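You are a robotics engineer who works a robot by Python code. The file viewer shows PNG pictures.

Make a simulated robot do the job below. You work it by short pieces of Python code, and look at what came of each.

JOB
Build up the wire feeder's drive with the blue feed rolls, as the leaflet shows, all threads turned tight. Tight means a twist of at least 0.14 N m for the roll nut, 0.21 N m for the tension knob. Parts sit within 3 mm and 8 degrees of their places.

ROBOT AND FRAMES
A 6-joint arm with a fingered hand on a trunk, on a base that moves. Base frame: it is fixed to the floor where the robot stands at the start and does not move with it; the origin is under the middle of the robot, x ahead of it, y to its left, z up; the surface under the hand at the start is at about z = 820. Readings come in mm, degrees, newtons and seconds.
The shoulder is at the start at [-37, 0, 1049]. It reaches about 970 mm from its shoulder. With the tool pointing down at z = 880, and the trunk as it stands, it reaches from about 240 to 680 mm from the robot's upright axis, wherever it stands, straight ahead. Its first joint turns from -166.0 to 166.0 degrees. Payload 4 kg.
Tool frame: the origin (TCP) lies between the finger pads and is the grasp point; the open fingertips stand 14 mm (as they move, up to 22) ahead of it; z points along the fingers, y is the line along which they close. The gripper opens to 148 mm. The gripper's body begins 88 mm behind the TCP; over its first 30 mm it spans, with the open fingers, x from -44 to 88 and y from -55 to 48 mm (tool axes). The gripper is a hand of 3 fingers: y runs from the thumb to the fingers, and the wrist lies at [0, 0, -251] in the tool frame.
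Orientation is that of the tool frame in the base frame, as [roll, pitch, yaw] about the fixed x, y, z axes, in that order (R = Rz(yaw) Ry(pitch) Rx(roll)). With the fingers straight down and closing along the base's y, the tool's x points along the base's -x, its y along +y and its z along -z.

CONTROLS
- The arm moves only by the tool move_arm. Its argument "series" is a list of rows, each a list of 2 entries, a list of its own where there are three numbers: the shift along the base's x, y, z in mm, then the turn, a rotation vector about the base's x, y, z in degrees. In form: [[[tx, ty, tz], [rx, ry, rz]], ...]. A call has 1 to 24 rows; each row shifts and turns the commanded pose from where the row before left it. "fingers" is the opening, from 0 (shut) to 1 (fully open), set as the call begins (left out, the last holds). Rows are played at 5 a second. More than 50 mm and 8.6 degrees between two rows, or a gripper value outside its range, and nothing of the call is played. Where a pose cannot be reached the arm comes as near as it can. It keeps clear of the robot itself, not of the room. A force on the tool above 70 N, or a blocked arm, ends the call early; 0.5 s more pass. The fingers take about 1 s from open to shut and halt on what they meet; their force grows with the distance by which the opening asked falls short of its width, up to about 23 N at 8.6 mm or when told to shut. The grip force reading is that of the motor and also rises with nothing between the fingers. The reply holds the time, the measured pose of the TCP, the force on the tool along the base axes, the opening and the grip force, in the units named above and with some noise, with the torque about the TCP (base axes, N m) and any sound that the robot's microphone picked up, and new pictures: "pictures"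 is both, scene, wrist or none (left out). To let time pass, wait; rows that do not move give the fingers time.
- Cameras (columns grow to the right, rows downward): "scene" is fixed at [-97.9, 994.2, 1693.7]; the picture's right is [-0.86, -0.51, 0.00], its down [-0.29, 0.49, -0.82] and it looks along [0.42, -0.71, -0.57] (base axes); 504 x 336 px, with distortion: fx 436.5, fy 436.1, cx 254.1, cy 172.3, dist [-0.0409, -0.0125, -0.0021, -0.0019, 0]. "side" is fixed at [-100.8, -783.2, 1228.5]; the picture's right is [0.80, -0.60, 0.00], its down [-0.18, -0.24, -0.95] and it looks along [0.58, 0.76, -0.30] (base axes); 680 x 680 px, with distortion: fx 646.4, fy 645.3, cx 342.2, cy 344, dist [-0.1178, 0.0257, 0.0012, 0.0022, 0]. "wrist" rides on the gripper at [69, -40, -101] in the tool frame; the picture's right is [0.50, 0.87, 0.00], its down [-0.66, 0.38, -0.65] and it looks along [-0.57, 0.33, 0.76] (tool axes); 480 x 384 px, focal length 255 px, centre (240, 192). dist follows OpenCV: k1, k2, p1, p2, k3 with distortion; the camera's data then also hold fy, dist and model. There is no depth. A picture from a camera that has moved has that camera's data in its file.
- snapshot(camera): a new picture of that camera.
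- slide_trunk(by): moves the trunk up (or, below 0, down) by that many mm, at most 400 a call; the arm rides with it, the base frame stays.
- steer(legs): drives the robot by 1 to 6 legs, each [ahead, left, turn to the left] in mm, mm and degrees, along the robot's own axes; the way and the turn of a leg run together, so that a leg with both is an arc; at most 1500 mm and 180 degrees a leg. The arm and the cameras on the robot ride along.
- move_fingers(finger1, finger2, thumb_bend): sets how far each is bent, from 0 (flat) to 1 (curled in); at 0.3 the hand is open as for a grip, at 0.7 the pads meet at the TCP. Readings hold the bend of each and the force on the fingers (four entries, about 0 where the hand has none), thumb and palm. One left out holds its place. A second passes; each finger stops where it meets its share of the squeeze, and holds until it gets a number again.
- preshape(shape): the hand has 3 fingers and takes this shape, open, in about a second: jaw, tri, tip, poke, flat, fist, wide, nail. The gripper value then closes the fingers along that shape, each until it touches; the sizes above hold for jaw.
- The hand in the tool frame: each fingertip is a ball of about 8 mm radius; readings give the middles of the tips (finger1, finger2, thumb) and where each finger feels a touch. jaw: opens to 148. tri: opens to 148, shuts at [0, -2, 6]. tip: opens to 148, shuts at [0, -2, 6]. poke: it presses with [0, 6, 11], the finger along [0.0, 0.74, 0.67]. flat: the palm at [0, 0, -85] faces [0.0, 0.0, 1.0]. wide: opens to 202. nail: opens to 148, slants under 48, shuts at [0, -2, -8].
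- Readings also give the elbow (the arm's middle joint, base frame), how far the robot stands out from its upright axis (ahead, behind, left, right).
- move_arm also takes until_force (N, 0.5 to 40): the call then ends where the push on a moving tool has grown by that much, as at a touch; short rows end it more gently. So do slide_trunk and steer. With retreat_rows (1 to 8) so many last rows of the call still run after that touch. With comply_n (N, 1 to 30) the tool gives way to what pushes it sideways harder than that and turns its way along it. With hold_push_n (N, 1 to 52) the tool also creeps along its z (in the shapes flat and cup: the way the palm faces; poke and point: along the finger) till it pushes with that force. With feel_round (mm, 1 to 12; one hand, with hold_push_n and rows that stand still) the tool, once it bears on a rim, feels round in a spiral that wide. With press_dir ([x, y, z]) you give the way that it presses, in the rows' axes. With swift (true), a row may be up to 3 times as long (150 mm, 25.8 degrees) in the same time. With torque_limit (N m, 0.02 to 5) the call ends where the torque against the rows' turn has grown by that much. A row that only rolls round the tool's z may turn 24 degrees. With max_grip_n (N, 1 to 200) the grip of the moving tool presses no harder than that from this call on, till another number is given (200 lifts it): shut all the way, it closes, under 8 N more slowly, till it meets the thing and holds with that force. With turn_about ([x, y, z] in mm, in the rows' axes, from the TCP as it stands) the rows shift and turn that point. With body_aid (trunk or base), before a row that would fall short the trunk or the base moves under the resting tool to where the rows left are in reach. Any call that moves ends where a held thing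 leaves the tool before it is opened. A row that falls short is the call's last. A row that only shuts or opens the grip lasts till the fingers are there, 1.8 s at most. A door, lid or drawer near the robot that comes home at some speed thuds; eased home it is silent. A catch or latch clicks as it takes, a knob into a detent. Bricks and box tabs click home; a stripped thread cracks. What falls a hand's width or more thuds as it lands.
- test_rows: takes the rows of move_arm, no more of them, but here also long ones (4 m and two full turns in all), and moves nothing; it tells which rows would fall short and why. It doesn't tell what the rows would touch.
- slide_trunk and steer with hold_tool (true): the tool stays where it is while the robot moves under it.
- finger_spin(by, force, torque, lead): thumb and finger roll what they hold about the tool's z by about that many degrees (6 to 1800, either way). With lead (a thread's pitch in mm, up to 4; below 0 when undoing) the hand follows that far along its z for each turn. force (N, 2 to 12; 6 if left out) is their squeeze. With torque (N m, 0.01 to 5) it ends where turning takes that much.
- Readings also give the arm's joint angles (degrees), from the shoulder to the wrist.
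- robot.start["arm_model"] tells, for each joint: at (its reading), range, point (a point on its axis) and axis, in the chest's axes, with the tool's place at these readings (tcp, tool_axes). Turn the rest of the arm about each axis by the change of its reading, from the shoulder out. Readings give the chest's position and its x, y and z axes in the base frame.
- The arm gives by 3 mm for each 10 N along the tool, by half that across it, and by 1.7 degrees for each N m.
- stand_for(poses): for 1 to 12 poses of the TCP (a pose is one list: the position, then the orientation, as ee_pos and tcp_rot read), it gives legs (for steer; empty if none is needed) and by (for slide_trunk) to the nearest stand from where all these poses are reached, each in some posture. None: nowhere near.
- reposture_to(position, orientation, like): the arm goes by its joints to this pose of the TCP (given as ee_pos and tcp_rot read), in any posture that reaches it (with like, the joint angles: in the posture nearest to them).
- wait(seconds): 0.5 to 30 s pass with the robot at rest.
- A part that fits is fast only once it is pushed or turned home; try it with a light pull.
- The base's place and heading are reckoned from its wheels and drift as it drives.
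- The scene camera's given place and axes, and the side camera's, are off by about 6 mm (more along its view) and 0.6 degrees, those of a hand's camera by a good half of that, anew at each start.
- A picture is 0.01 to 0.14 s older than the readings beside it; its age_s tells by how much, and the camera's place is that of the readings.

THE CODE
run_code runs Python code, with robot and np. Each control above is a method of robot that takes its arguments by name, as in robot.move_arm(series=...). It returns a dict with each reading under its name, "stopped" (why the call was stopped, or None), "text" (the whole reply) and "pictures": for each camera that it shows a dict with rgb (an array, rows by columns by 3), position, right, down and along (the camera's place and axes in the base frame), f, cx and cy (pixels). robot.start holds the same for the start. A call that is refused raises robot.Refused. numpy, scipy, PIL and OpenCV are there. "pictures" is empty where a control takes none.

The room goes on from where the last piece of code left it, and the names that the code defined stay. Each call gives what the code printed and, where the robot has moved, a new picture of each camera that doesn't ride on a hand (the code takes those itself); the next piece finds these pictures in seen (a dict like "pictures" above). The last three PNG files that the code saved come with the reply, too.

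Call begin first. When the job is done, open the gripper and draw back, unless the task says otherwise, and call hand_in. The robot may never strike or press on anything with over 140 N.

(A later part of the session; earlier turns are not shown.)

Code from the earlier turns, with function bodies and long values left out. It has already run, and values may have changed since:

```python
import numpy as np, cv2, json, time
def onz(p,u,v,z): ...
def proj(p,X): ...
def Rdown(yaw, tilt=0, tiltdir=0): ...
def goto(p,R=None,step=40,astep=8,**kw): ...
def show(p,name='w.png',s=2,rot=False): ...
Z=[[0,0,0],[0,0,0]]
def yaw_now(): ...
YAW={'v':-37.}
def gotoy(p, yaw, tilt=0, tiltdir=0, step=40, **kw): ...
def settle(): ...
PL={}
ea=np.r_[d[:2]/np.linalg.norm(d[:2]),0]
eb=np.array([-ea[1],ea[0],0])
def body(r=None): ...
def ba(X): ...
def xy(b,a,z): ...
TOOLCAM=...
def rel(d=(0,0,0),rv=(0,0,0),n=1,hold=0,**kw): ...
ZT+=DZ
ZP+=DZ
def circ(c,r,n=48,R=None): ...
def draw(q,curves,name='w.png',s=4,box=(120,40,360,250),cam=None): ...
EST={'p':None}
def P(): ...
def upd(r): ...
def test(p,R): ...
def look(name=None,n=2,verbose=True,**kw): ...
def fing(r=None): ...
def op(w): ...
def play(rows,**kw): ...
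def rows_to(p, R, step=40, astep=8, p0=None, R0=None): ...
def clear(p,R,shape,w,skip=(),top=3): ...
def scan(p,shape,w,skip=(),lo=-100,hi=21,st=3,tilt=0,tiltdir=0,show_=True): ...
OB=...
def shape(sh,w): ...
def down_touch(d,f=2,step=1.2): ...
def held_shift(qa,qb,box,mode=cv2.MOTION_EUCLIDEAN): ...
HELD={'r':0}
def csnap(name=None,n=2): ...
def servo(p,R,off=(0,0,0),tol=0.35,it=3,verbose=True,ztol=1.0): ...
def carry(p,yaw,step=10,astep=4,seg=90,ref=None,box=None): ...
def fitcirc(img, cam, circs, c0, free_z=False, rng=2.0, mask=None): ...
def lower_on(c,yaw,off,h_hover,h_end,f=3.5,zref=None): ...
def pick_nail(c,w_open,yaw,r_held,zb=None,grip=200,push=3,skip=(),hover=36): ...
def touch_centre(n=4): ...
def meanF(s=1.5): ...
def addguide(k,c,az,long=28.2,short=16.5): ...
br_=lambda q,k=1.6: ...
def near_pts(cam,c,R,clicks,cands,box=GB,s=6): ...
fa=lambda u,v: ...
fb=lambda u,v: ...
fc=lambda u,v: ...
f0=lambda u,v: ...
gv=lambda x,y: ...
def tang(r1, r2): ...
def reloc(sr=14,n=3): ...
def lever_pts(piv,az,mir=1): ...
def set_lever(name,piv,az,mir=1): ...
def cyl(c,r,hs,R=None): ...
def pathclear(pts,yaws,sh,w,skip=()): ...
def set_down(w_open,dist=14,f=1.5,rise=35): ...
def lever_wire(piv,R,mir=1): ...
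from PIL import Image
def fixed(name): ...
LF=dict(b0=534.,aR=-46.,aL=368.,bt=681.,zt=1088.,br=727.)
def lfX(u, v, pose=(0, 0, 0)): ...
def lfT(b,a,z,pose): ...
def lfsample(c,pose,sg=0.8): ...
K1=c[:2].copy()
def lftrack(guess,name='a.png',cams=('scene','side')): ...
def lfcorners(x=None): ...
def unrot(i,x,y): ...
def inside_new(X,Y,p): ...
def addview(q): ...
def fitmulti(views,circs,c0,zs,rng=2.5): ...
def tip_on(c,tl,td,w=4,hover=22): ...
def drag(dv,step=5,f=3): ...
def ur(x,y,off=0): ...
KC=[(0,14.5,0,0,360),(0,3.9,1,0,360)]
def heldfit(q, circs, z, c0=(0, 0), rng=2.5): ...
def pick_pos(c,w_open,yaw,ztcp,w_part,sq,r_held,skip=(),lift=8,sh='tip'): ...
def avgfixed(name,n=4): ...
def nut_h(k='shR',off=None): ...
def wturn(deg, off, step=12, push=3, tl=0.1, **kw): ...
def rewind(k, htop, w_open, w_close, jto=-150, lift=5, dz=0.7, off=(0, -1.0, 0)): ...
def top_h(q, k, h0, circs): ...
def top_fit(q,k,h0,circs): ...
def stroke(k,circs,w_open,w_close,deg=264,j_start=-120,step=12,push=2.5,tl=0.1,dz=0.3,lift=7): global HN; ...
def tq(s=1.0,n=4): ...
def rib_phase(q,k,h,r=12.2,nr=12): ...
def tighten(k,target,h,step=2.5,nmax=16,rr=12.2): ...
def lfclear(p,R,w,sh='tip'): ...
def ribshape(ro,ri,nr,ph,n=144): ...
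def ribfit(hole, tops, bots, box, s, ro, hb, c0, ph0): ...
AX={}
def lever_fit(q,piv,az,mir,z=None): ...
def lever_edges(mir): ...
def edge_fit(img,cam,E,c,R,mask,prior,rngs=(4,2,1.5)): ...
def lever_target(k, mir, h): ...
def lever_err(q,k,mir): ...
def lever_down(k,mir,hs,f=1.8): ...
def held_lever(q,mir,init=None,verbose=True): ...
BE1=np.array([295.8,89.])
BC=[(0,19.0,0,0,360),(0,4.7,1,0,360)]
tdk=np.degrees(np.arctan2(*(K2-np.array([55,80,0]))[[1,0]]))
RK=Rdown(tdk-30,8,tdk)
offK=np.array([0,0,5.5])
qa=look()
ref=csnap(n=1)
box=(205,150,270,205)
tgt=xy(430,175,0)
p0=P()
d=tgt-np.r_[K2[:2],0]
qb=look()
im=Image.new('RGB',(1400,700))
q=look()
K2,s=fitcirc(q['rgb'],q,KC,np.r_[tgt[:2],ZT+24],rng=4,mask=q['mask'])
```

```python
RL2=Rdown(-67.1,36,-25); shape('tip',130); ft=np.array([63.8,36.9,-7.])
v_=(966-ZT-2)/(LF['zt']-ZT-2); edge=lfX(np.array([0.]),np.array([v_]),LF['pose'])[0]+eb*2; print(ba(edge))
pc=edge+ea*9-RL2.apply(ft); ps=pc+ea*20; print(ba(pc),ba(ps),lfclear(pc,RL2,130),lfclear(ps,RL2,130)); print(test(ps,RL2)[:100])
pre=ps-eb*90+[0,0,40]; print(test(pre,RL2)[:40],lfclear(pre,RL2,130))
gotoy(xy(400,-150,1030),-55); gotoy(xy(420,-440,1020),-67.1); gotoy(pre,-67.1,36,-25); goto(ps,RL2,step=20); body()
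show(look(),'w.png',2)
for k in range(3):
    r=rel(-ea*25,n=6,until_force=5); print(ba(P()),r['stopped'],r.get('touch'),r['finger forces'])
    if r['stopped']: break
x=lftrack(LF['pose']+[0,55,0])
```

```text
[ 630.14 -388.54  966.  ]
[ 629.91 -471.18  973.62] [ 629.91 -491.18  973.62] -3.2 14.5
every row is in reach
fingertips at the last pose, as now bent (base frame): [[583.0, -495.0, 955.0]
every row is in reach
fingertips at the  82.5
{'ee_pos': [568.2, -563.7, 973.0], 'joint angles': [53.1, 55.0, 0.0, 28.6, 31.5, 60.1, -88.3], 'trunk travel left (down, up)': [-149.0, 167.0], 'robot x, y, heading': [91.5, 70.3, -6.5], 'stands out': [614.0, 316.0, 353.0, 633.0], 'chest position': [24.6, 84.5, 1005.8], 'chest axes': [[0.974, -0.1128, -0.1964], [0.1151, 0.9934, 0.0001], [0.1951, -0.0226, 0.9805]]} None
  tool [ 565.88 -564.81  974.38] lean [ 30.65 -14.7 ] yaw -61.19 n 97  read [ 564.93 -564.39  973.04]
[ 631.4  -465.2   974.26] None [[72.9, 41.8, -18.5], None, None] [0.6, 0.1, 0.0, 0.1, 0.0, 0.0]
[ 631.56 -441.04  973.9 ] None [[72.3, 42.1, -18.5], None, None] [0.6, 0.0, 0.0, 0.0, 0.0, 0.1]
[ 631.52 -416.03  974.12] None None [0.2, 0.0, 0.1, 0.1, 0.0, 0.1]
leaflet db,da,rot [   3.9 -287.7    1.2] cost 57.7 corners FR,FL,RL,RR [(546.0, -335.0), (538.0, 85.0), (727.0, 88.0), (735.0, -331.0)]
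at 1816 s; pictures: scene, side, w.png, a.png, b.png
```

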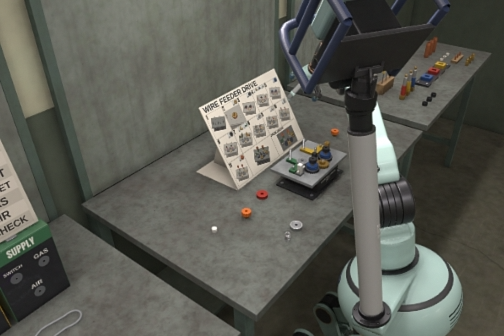

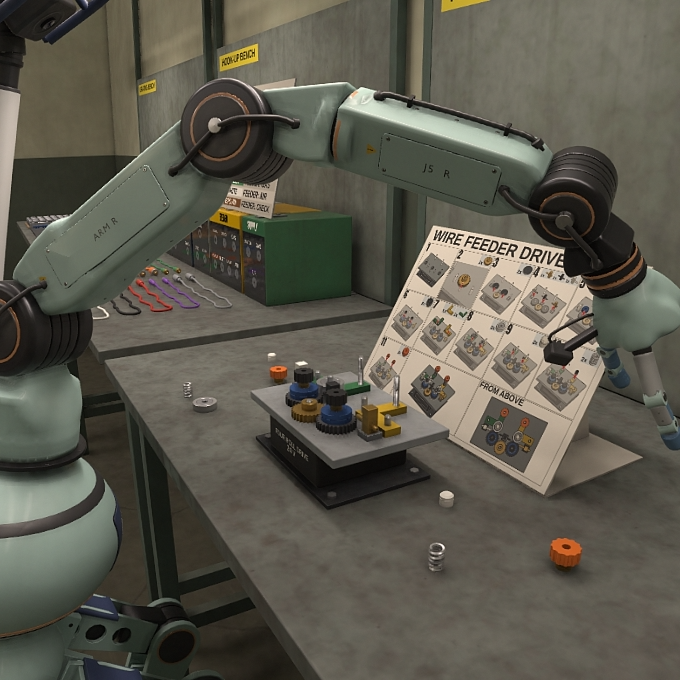

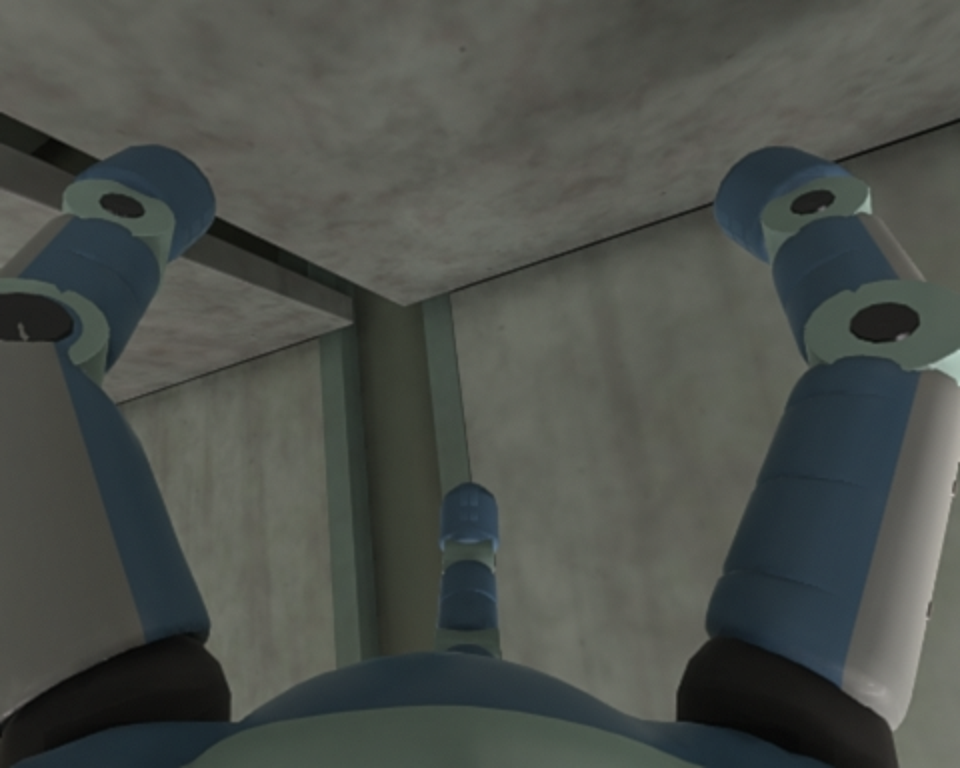

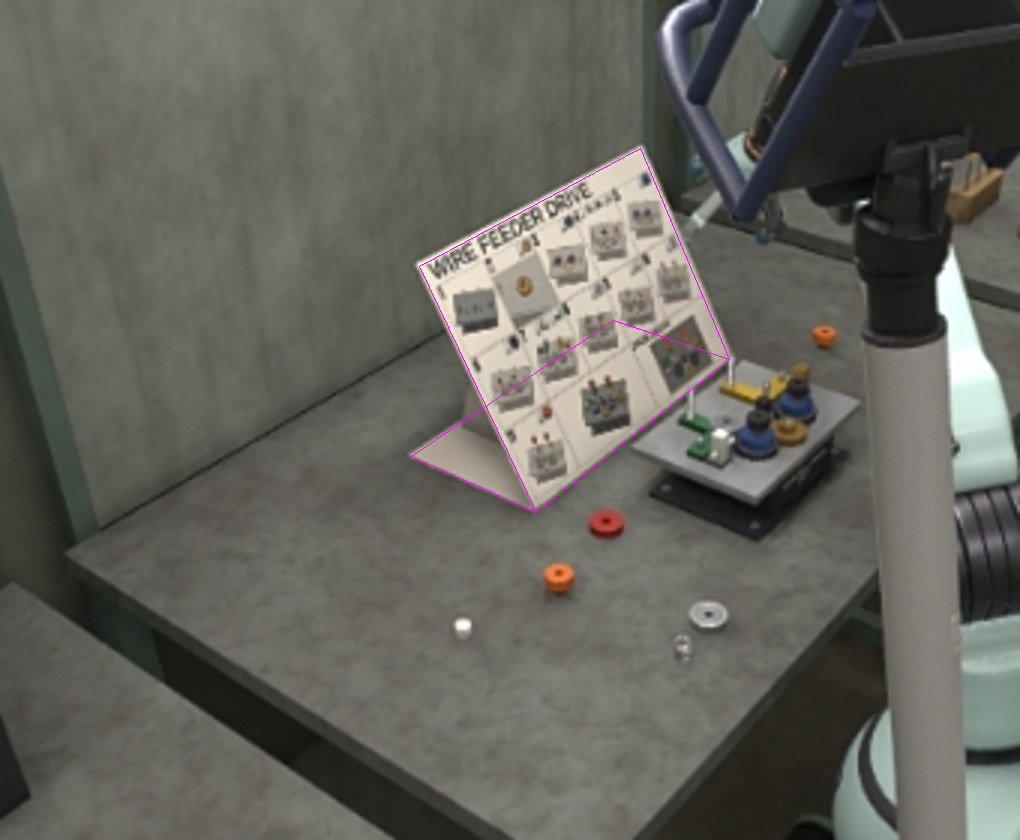

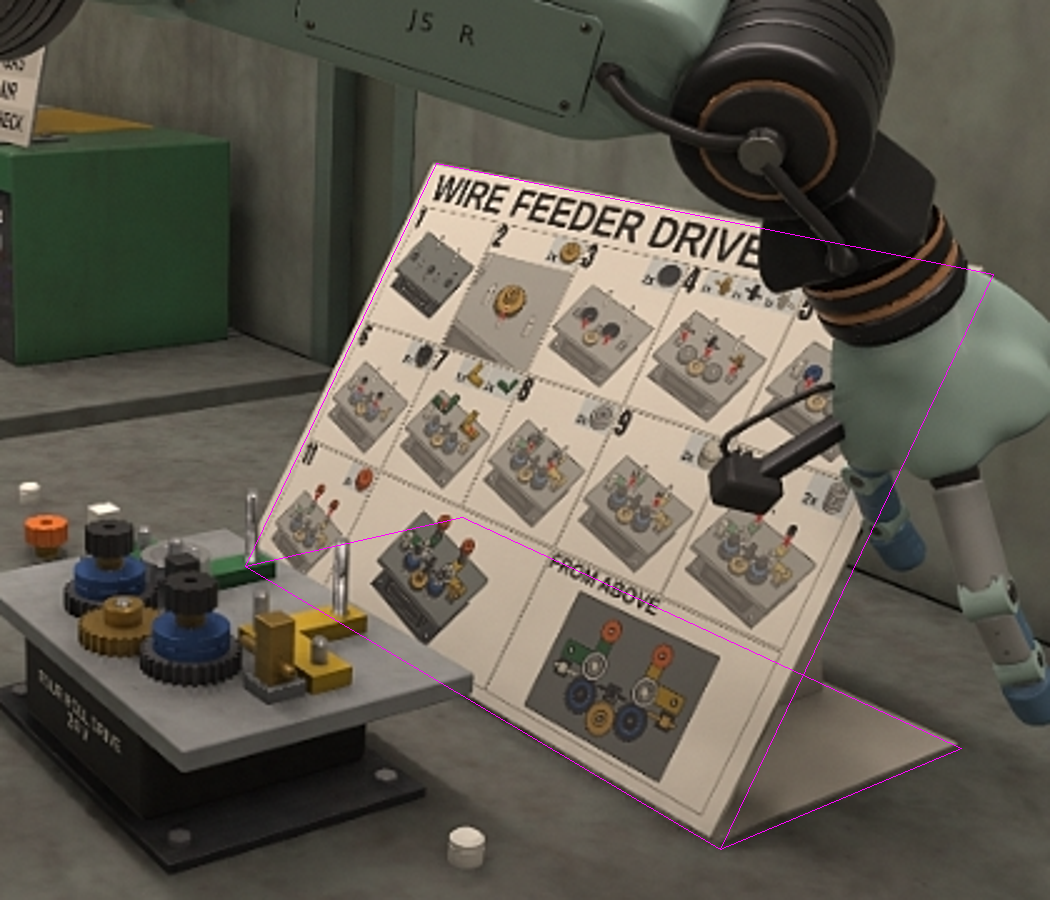

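```python
for k in range(4):
    da=min(72,-LF['pose'][1]) if k<3 else -LF['pose'][1]
    r=rel(-ea*da-eb*2.0,n=15,until_force=5); print(ba(P()),r['stopped'],r.get('touch'),r['finger forces'])
    x=lftrack(LF['pose']+[-1,da,0],None,cams=('scene',)); cs=lfcorners()
    if r['stopped'] or cs[2:,0].max()>746 or cs[:2,0].min()<512: break
rel(ea*35,n=4); rel(-eb*90+[0,0,45],n=5); x=lftrack(x)
sc3=fixed('scene'); print('red1',ba(onz(sc3,262,194,ZT+11.5)))
```

```text
[ 628.99 -343.84  975.03] None [[73.5, 41.8, -19.4], None, None] [0.8, 0.0, 0.0, 0.0, 0.0, 0.0]
leaflet db,da,rot [   3.2 -215.8    0.8] cost 8.9 corners FR,FL,RL,RR [(544.0, -263.0), (538.0, 157.0), (727.0, 160.0), (733.0, -260.0)]
[ 628.11 -271.79  974.39] None [[72.8, 41.8, -19.1], None, None] [0.7, 0.0, 0.0, 0.0, 0.0, 0.1]
leaflet db,da,rot [   2.4 -143.1    0.7] cost 6.8 corners FR,FL,RL,RR [(543.0, -190.0), (538.0, 230.0), (727.0, 232.0), (732.0, -188.0)]
[ 626.36 -200.    975.22] None [[72.7, 42.2, -18.3], None, None] [0.9, 0.0, 0.1, 0.0, 0.0, 0.0]
leaflet db,da,rot [  1.3 -70.3   0.5] cost 4.7 corners FR,FL,RL,RR [(541.0, -117.0), (538.0, 303.0), (727.0, 305.0), (730.0, -115.0)]
[ 624.47 -129.01  974.98] None [[72.0, 43.2, -18.3], None, None] [0.7, 0.0, 0.0, 0.0, 0.0, 0.0]
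leaflet db,da,rot [0.1 0.9 0.1] cost 2.7 corners FR,FL,RL,RR [(539.0, -45.0), (538.0, 375.0), (727.0, 375.0), (728.0, -45.0)]
leaflet db,da,rot [0.  1.4 0.2] cost 39.6 corners FR,FL,RL,RR [(539.0, -45.0), (537.0, 375.0), (726.0, 376.0), (728.0, -44.0)]
red1 [456.69  62.41 831.97]
at 1832 s; pictures: scene, side, a.png, b.png
```

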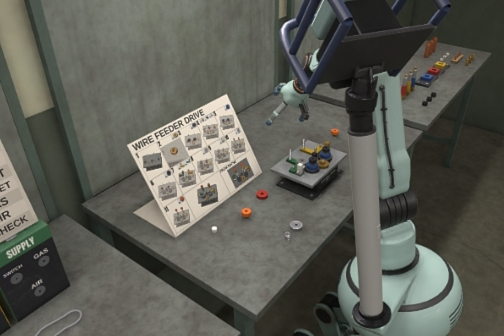

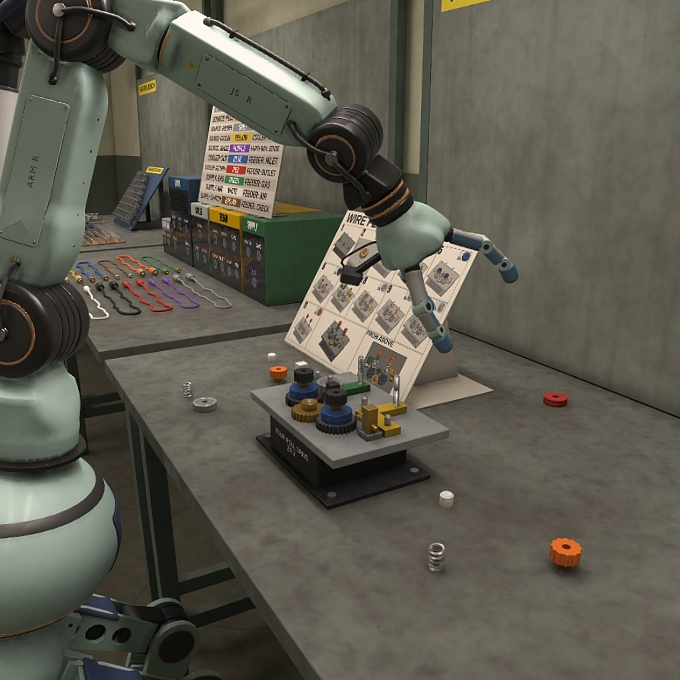

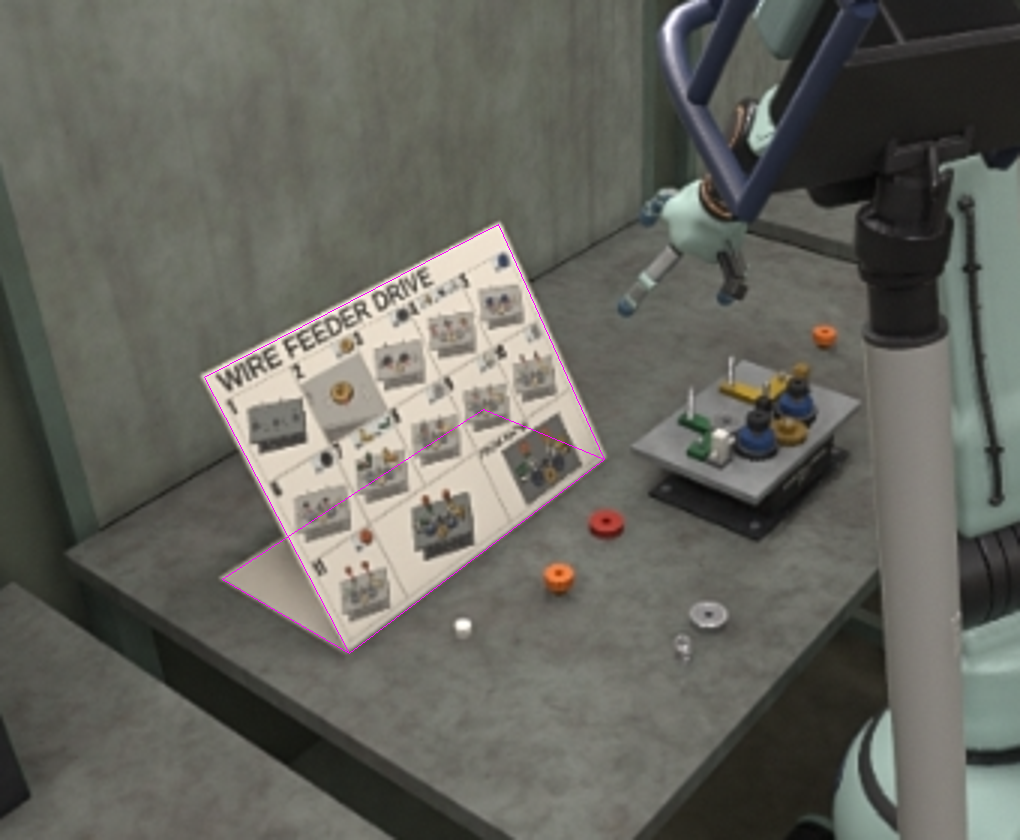

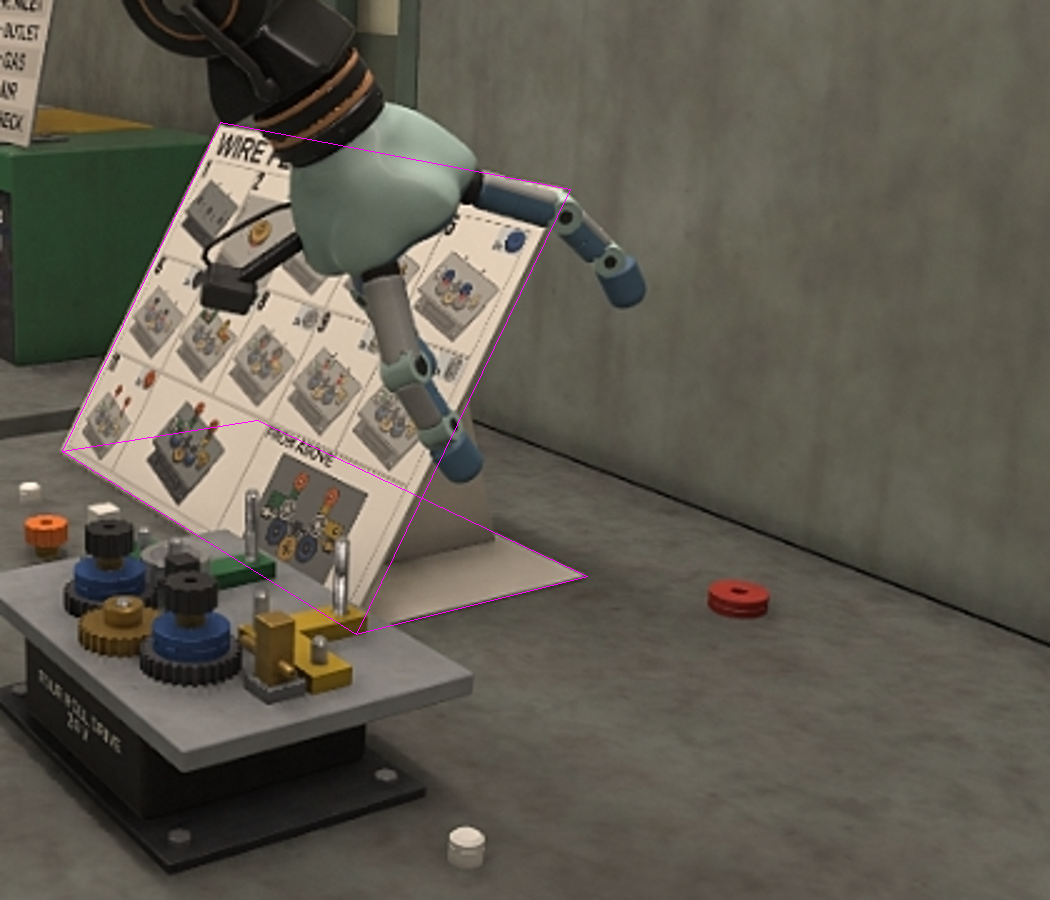

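```python
gotoy(xy(470,-330,1010),-60); shape('tip',100); gotoy(xy(480,-400,965),-60); settle()
r=upd(robot.steer(legs=[[-48,-30,0]])); print(r['stopped']); body(r); EST['p']=None; settle(); YAW['v']=yaw_now()
reloc(); q=look()
print(test(np.r_[BE1,ZT-3],Rdown(-62))[:150]); print(test(np.r_[295.5,150,ZT+16],Rdown(-58))[:50]); print(test(np.r_[K1,ZT+60],Rdown(-58))[:50])
```

```text
None
{'ee_pos': [378.9, -480.7, 965.7], 'joint angles': [51.8, 41.8, 0.0, 47.4, 9.0, 83.9, -89.0], 'trunk travel left (down, up)': [-149.0, 168.0], 'robot x, y, heading': [35.6, 52.9, -6.5], 'stands out': [476.0, 316.0, 353.0, 547.0], 'chest position': [-27.1, 59.8, 1006.2], 'chest axes': [[0.9741, -0.113, -0.1959], [0.1152, 0.9933, 0.0002], [0.1946, -0.0228, 0.9806]]} None
 reloc n 421 med 0.08 dpos [ 0.2  -1.56  0.2 ] drot [ 0.02 -0.05 -0.01]
 reloc n 426 med 0.09 dpos [-0.13 -0.17  0.18] drot [ 0.07 -0.09  0.02]
 reloc n 430 med 0.1 dpos [ 0.54  1.54 -0.57] drot [ 0.08  0.02 -0.02]
 G [-1.54 -0.43  0.15] [ 0.    0.   -0.15] chest b,a [ -35.42   55.38 1006.35] heading -6.646448487206502
  tool [ 376.61 -475.26  965.69] lean [0.03 0.08] yaw -60.01 n 414  read [ 375.75 -475.29  966.05]
every row is in reach
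fingertips at the last pose, as now bent (base frame): [[298.0, 148.0, 811.0], [346.0, 60.0, 811.0], [245.0, 63.0, 811.0]]
every row is in reach
fingertips at the last pose,
every row is in reach
fingertips at the last pose,
at 1841 s; pictures: scene, side
```

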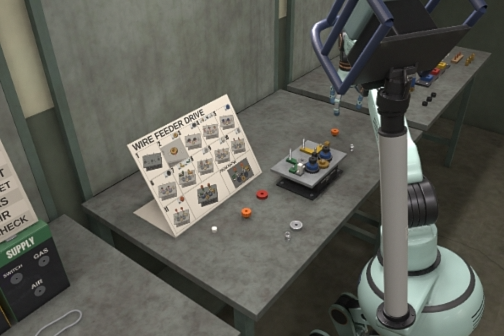

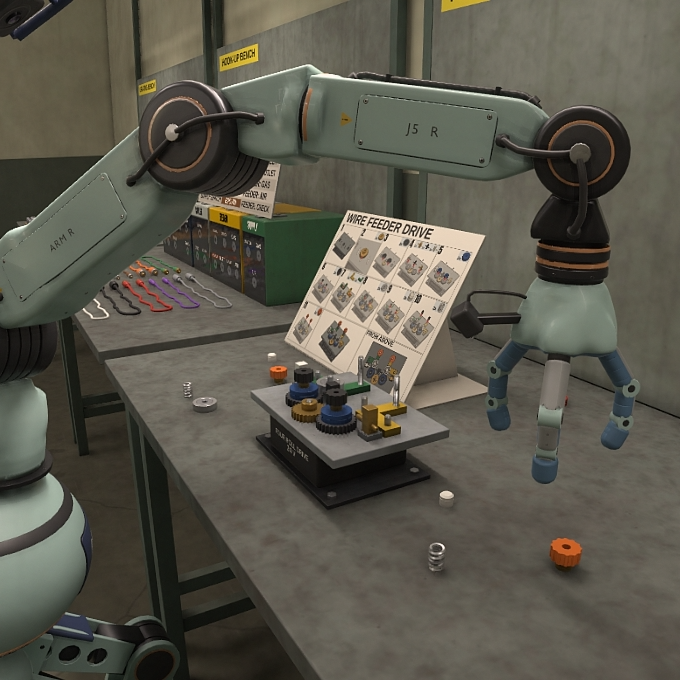

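```python
gotoy(xy(330,-300,1010),-50); gotoy(xy(340,0,1010),-20); yb=scan(np.r_[BE1,ZT],'nail',52,skip=('bear1',),lo=-40,hi=30)
gotoy(np.r_[BE1,ZP+70],yb); shape('tip',56); gotoy(np.r_[BE1,ZT+52],yb,step=20); settle(); body(); q=look(n=3)
BE1,s=fitcirc(q['rgb'],q,BC,np.r_[BE1[:2],ZT+11.7],rng=3,mask=q['mask']); print(BE1,s)
zc=pick_nail(BE1,52,yb,20,skip=('bear1',)); print(zc); OB.pop('bear1')
q=look(); print(touch_centre())
zt=-(11.7-zc); c,s=heldfit(q,BC[1:],zt); c2,s2=heldfit(q,BC[:1],zt); print(c,s,c2,s2)
draw(q,[circ(c,4.7),circ(c,19),circ(c+[0,0,11.7],19)],'w.png',5,(160,90,320,240),cam=TOOLCAM)
```

```text
best yaw -1 [(34.7, 'spring1'), (56.7, 'plate')] | all [(-40, 1.3), (-31, 9.4), (-22, 17.5), (-13, 25.5), (-4, 32.5), (5, 32.2), (14, 25.1), (23, 17.1)]
{'ee_pos': [295.6, 89.9, 871.9], 'joint angles': [-14.8, -8.4, 0.0, 139.6, -5.0, 38.0, -77.1], 'trunk travel left (down, up)': [-149.0, 168.0], 'robot x, y, heading': [35.3, 52.8, -6.5], 'stands out': [316.0, 316.0, 353.0, 260.0], 'chest position': [-27.0, 59.8, 1006.2], 'chest axes': [[0.974, -0.113, -0.1963], [0.1152, 0.9933, 0.0], [0.195, -0.0226, 0.9806]]} None
  tool [296.33  88.88 872.23] lean [ 0.01 -0.18] yaw -1.13 n 378  read [294.29  88.72 872.05]
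[295.2   89.7  832.17] 1.6975219
clear [(34.5, 'spring1'), (57.4, 'plate'), (76.2, 'knob2')]
  servo err [-0.    0.31  0.34] rot [0.18 0.03 0.17] iters 2 n 334 med 0.3
  servo err [ 0.67  0.48 -0.4 ] rot [-0.28 -0.25  0.18] iters 1 n 173 med 0.4
STOPPED stopped in row 8: the force on the tool changed by as much as was asked; the commanded pose now lies on the row's line, as far along as the tool got
touch at 3.3803512817468118
STOPPED stopped in row 4: the force on the tool changed by as much as was asked; the commanded pose now lies on the row's line, as far along as the tool got
  width 33.4 grip 22.6 ff [18.3, 19.4, 0.1, 0.1, 20.2, 0.1] tips [[19.0, 12.0, -8.7], [-20.7, 10.9, -8.5], [0.4, -23.6, -8.6]] touch [[14.0, 11.0, -6.0], [-17.2, 6.7, -6.5], [1.1, -18.9, -5.3]] F [-0.51, -0.18, 3.12] T [-0.07, -0.05, -0.03]
  tool [294.66  90.   818.9 ] lean [-0.26  0.08] yaw -1.18 n 110  read [293.79  89.72 818.65]
  width 32.6 grip 22.9 ff [19.4, 17.0, 0.0, 0.0, 18.5, 0.0] tips [[20.9, 10.5, -9.0], [-20.0, 12.9, -8.2], [0.4, -23.6, -8.6]] touch [[16.0, 7.8, -8.6], [-16.5, 8.3, -5.5], [2.0, -18.2, -7.7]] F [0.58, 0.13, -0.74] T [-0.02, 0.03, 0.0]
-1.5612017072513709
  tool [294.68  89.99 825.32] lean [-0.25  0.2 ] yaw -1.15 n 126  read [293.69  89.02 826.35]
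(array([-0.52, -0.64]), 18.318510812787423, array([-9.05, -5.93, -6.97]))
[ -0.1   -0.2  -13.26] 0.48709732 [ -0.2   -0.5  -13.26] 0.3147928
at 1870 s; pictures: scene, side, w.png
```

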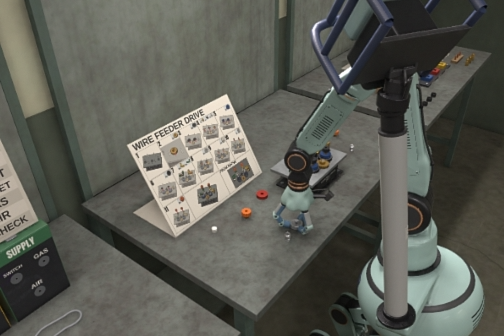

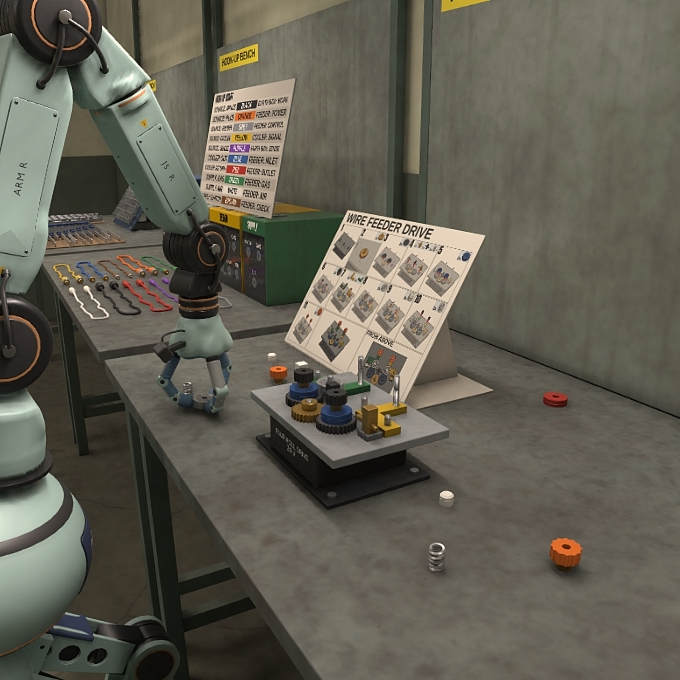

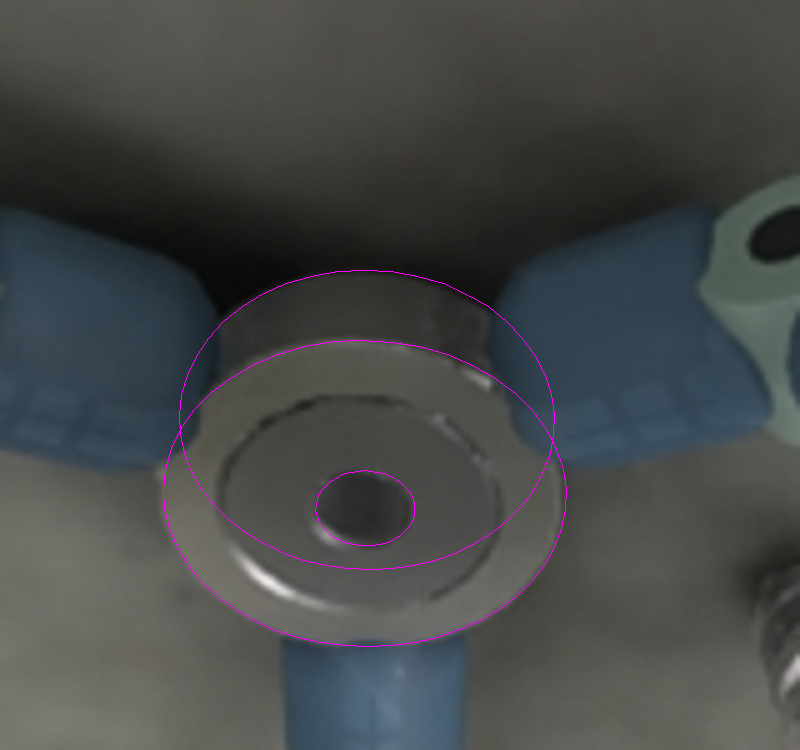

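```python
pts=[P(),np.r_[P()[:2],ZT+40],xy(340,100,ZP+56),np.r_[PL['axR'][:2],ZP+56]]; yws=[yb,yb,-20,-62]
print(pathclear(pts,yws,'nail',33))
for p,yw in zip(pts[1:],yws[1:]): carry(p,yw)
q=look(); c,s=heldfit(q,BC[1:],-13.4); c2,s2=heldfit(q,BC[:1],-13.4); tc=touch_centre(6); print(c,s,c2,s2,tc)
off=np.r_[(c2[:2]+tc[0])/2,-1.8]; print(off)
q,h=lower_on(PL['axR'],-62,off,35,22,f=2.5)
draw(q,[circ(c2,4.7),circ(c2,19)],'w.png',4,(130,40,350,240),cam=TOOLCAM)
```

```text
(11.6, 'nutL')
   at [295.  90. 861.] w 32.4 ff 18.6 17.5 18.3
   at [322.  73. 904.] w 32.3 ff 18.2 17.8 18.6
   at [349.  57. 947.] w 32.7 ff 17.1 19.1 19.1
   at [356. -33. 947.] w 32.7 ff 17.3 18.1 19.9
   at [ 364. -121.  947.] w 32.7 ff 16.9 18.8 18.8
   at [ 372. -211.  947.] w 32.3 ff 16.9 18.7 18.7
  tool [ 372.74 -210.94  947.08] lean [-0.44  0.03] yaw -62.1 n 220  read [ 372.42 -211.28  946.95]
[ -0.6  -1.1 -13.4] 0.6041513 [ -0.6  -0.5 -13.4] 0.32901227 (array([-0.14, -0.34]), 18.57187031374842, array([-9.  , -7.05, -6.92]))
[-0.37 -0.42 -1.8 ]
  servo err [ 0.49  0.99 -0.7 ] rot [-0.28 -0.02  0.07] iters 3 n 197 med 0.08
  width 32.0 grip 23.3 ff [15.5, 18.6, 0.0, 0.0, 18.2, 0.1] tips [[20.2, 11.7, -9.0], [-21.4, 10.6, -9.0], [0.4, -23.6, -8.6]] touch [[15.8, 9.0, -9.7], [-16.8, 7.1, -6.0], [1.1, -19.7, -7.0]] F [0.37, 0.12, -0.87] T [-0.04, 0.05, 0.02]
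  tool [ 371.36 -210.97  911.11] lean [-0.06  0.26] yaw -62.09 n 340  read [ 370.02 -211.58  911.75]
bottom height 22.24 xy err [-0.11 -0.46]
at 1892 s; pictures: scene, side, w.png
```

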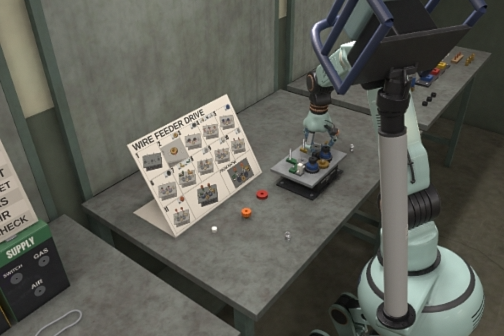

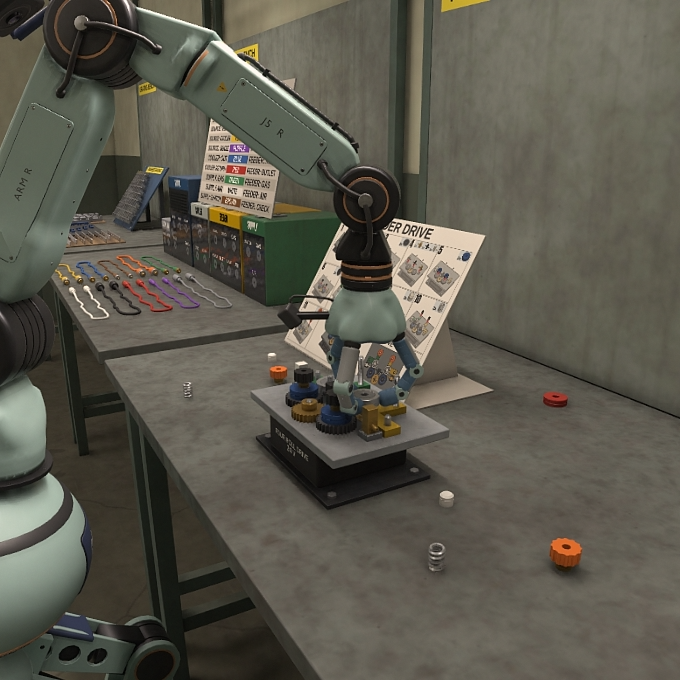

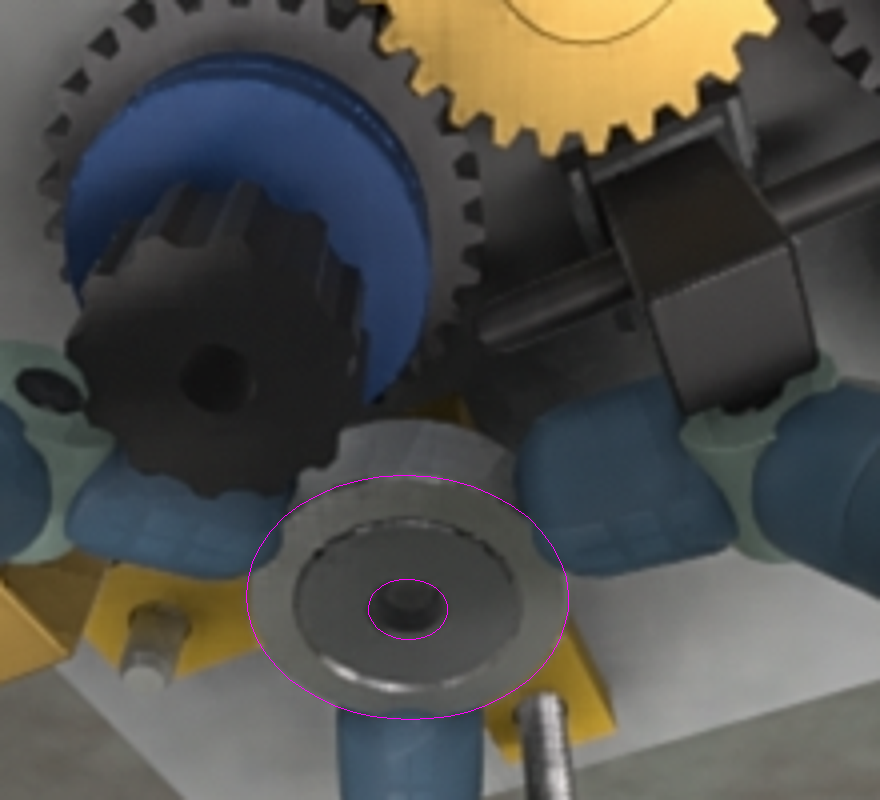

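```python
r=down_touch(1,2,step=0.5)
play([Z]*6,fingers=op(42)); fing(); HELD['r']=0
r=rel((0,0,24),n=12,until_force=3); rel((0,0,18),n=3); play([Z]*3,fingers=op(70)); q=look(n=3)
print(top_fit(q,'axR',21.5,[(0,19,0,0,360),(0,13,0,0,360)])); OB['bearR']=('c',PL['axR'],19,ZP+9.8,ZP+21.3)
im=Image.new('RGB',(1500,1100)); im.paste(draw(q,cyl(np.r_[PL['axR'][:2],ZP],19,[9.8,21.5]),None,4,(150,60,330,200)),(0,0))
rel((0,0,22),n=3); vs=[]
for p,yw in [(AX['pivR'][0]+[0,0,82],-97),(AX['pivL'][0]+[0,0,82],-97),(AX['pivL'][0]+[0,0,82],-190),(AX['pivR'][0]+[0,0,82],-240)]:
    gotoy(p,yw); settle(); vs.append(look(n=3))
for i,(v,k) in enumerate(zip(vs,('axR','axL','axL','axR'))):
    c,s=fitcirc(v['rgb'],v,[(0,3.0,0,0,360)],PL[k],rng=1.5); print(k,c-PL[k],round(s,2))
    u=proj(v,[PL[k]])[0].round().astype(int); im.paste(draw(v,[circ(PL[k],3.2)],None,9,(u[0]-20,u[1]-24,u[0]+20,u[1]+16)),(370*i,600))
C1=np.array([396.45,-333.63]); yc=scan(np.r_[C1,ZT+14],'tip',30,skip=('cap1',),lo=-200,hi=-40)
for k in ('axL','axR'):
    for sh,h in (('tip',36),('tip',40),('nail',22),('nail',26)):
        y_=scan(np.r_[PL[k][:2],ZP+h],sh,12,skip=('plate','glx','ylx','bear'),lo=-120,hi=0,st=2,show_=False); print(k,sh,h,y_,clear(np.r_[PL[k][:2],ZP+h],Rdown(y_),sh,12,('plate','glx','ylx','bear')))
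im.save('w.png')
```

```text
width 40.8 grip 0.1 ff [0.0, 0.0, 0.0, 0.0, 0.4, 0.0] tips [[24.4, 12.6, -9.2], [-23.5, 13.5, -8.9], [0.1, -29.4, -9.0]] touch None F [0.2, 0.09, -0.01] T [-0.02, 0.0, 0.01]
  tool [ 370.66 -210.23  952.35] lean [-0.07  0.2 ] yaw -62.08 n 260  read [ 369.32 -211.67  952.55]
(19.84, -0.99, 0.9)
  tool [ 371.82 -210.85  972.7 ] lean [0.07 0.15] yaw -96.71 n 222  read [ 371.52 -211.38  971.75]
  tool [ 382.55 -126.29  971.67] lean [ 0.1  -0.02] yaw -97.22 n 172  read [ 380.74 -125.7   972.75]
  tool [ 381.18 -126.43  973.4 ] lean [-0.06  0.08] yaw 170.4 n 129  read [ 379.74 -126.5   972.95]
  tool [ 371.18 -210.4   971.97] lean [-0.17 -0.03] yaw 119.89 n 144  read [ 368.73 -210.97  971.85]
axR [-0.9  0.5  0. ] 0.76
axL [-0.3 -0.6  0. ] 0.75
axL [1.6 0.1 0. ] 0.37
axR [ 0.  -0.1  0. ] 0.41
best yaw -125 [(7.5, 'plate'), (11.0, 'postR')] | all [(-200, -15.3), (-191, -16.4), (-182, -16.3), (-173, -15.0), (-164, -12.6), (-155, -9.9), (-146, -5.5), (-137, 0.0), (-128, 6.5), (-119, 2.3), (-110, -4.5), (-101, -9.2), (-92, -11.9), (-83, -14.6), (-74, -16.1), (-65, -16.5), (-56, -15.6), (-47, -13.5)]
axL tip 36 -52 [(4.1, 'nutL'), (4.3, 'guideL'), (4.4, 'postL')]
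axL tip 40 -22 [(5.3, 'nutL'), (5.7, 'postL'), (6.8, 'guideC')]
axL nail 22 -12 [(-1.4, 'nutL'), (-0.5, 'guideC'), (4.3, 'rollL')]
axL nail 26 -14 [(-0.1, 'nutL'), (0.3, 'guideC'), (5.4, 'postL')]
axR tip 36 -24 [(4.2, 'postR'), (4.5, 'guideR'), (5.0, 'nutR')]
axR tip 40 -52 [(5.1, 'nutR'), (5.5, 'postR'), (6.4, 'guideC')]
axR nail 22 -14 [(-1.3, 'guideR'), (-0.6, 'nutR'), (4.2, 'guideC')]
axR nail 26 -60 [(-0.3, 'nutR'), (0.1, 'guideC'), (4.8, 'postR')]
at 1911 s; pictures: scene, side, w.png
```

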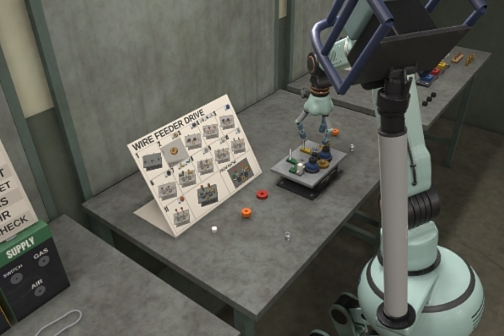

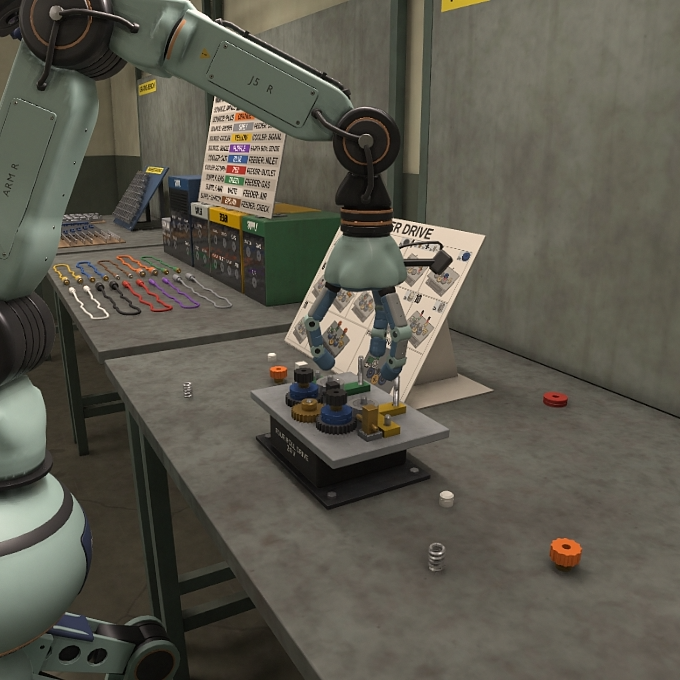

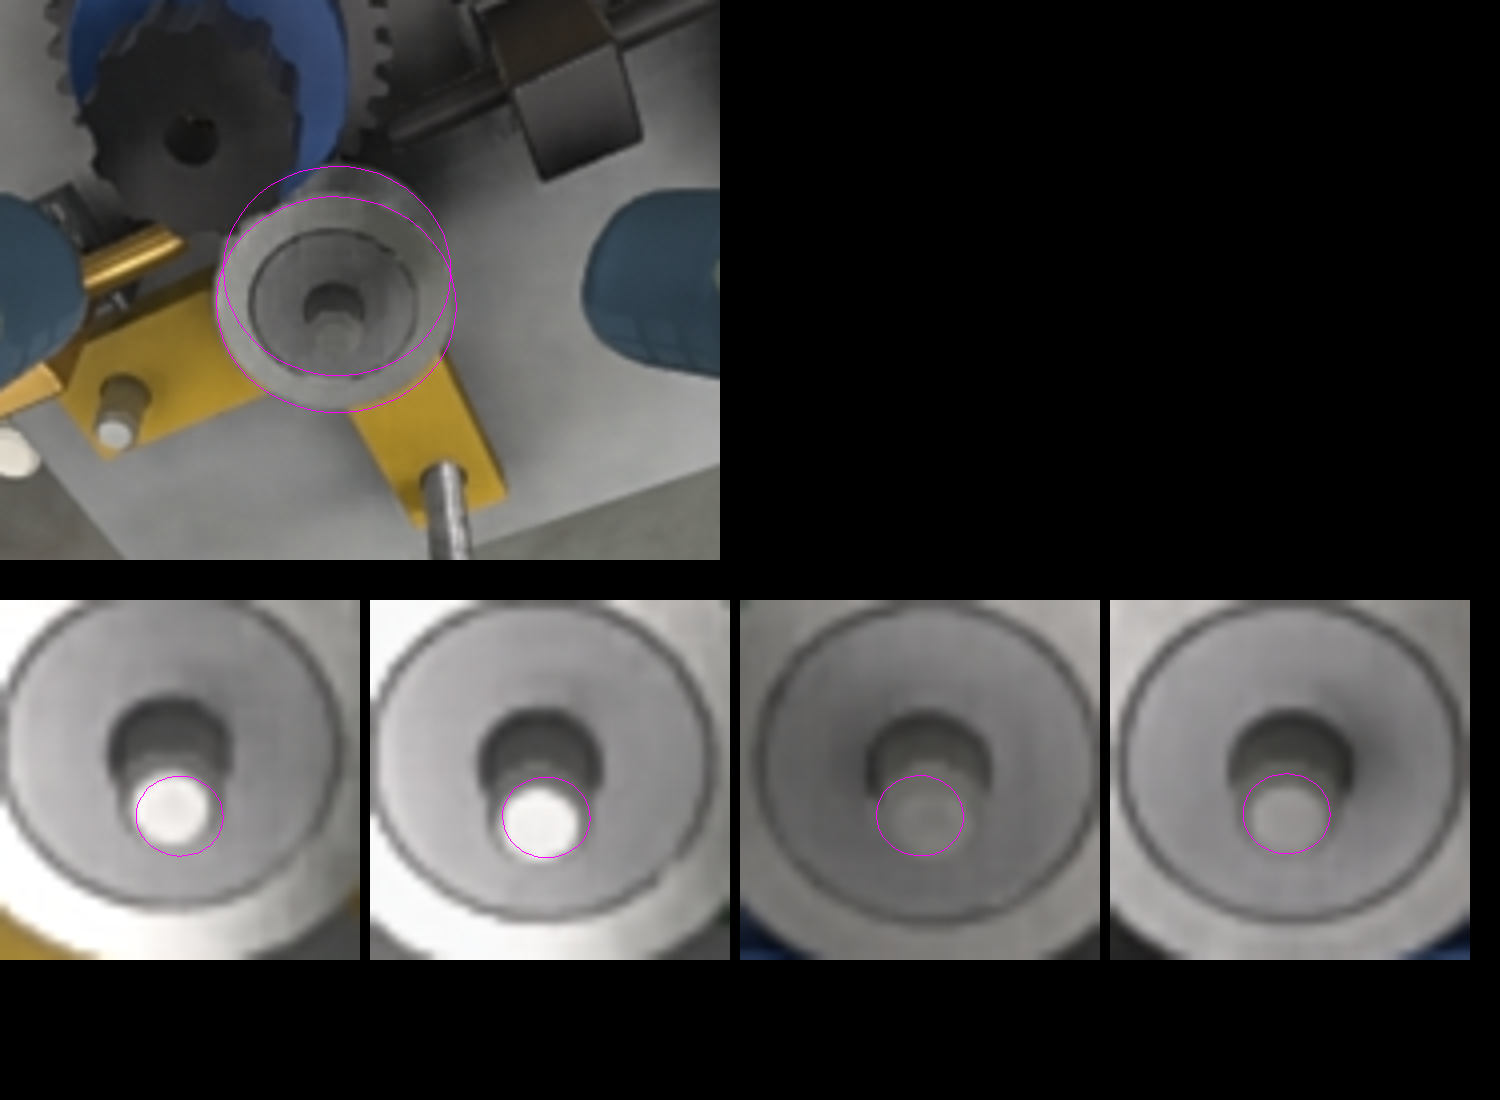

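```python
gotoy(np.r_[P()[:2],ZP+92],-200); shape('tip',30); gotoy(np.r_[C1,ZP+75],-125)
print([clear(np.r_[C1,ZT+h],Rdown(-125),'tip',30,('cap1',),1) for h in (100,80,60,45,30,15)])
gotoy(np.r_[C1,ZT+50],-125,step=12); settle(); q=look(n=4)
sdp=avgfixed('side'); u=proj(sdp,[np.r_[C1,ZT+6]])[0].round().astype(int)
c,s=fitcirc(q['rgb'],q,[(0,8.2,-1,-100+85,100+85)],np.r_[C1,ZT],rng=2); c2,s2=fitcirc(q['rgb'],q,[(0,7.8,-1,265-80,265+80)],np.r_[C1,ZT+12],rng=2); print(c,s,c2,s2)
im=Image.new('RGB',(1440,720)); uu=proj(q,[np.r_[C1,ZT+6]])[0].round().astype(int)
im.paste(draw(q,cyl(np.r_[C1,ZT],8.25,[0,12.8]),None,15,(uu[0]-24,uu[1]-24,uu[0]+24,uu[1]+24)),(0,0)); im.paste(draw(sdp,[],None,24,(u[0]-15,u[1]-15,u[0]+15,u[1]+15)),(720,0)); im.save('w.png')
```

```text
[[(31.7, 'plate')], [(21.4, 'plate')], [(13.1, 'plate')], [(10.5, 'plate')], [(7.9, 'plate')], [(7.4, 'plate')]]
  tool [ 396.5  -334.01  871.38] lean [ 0.42 -0.07] yaw -125.01 n 299  read [ 395.61 -332.94  872.25]
[ 395.85 -334.13  820.47] 0.7564674 [ 395.95 -334.13  832.47] 0.8401028
at 1923 s; pictures: scene, side, w.png
```

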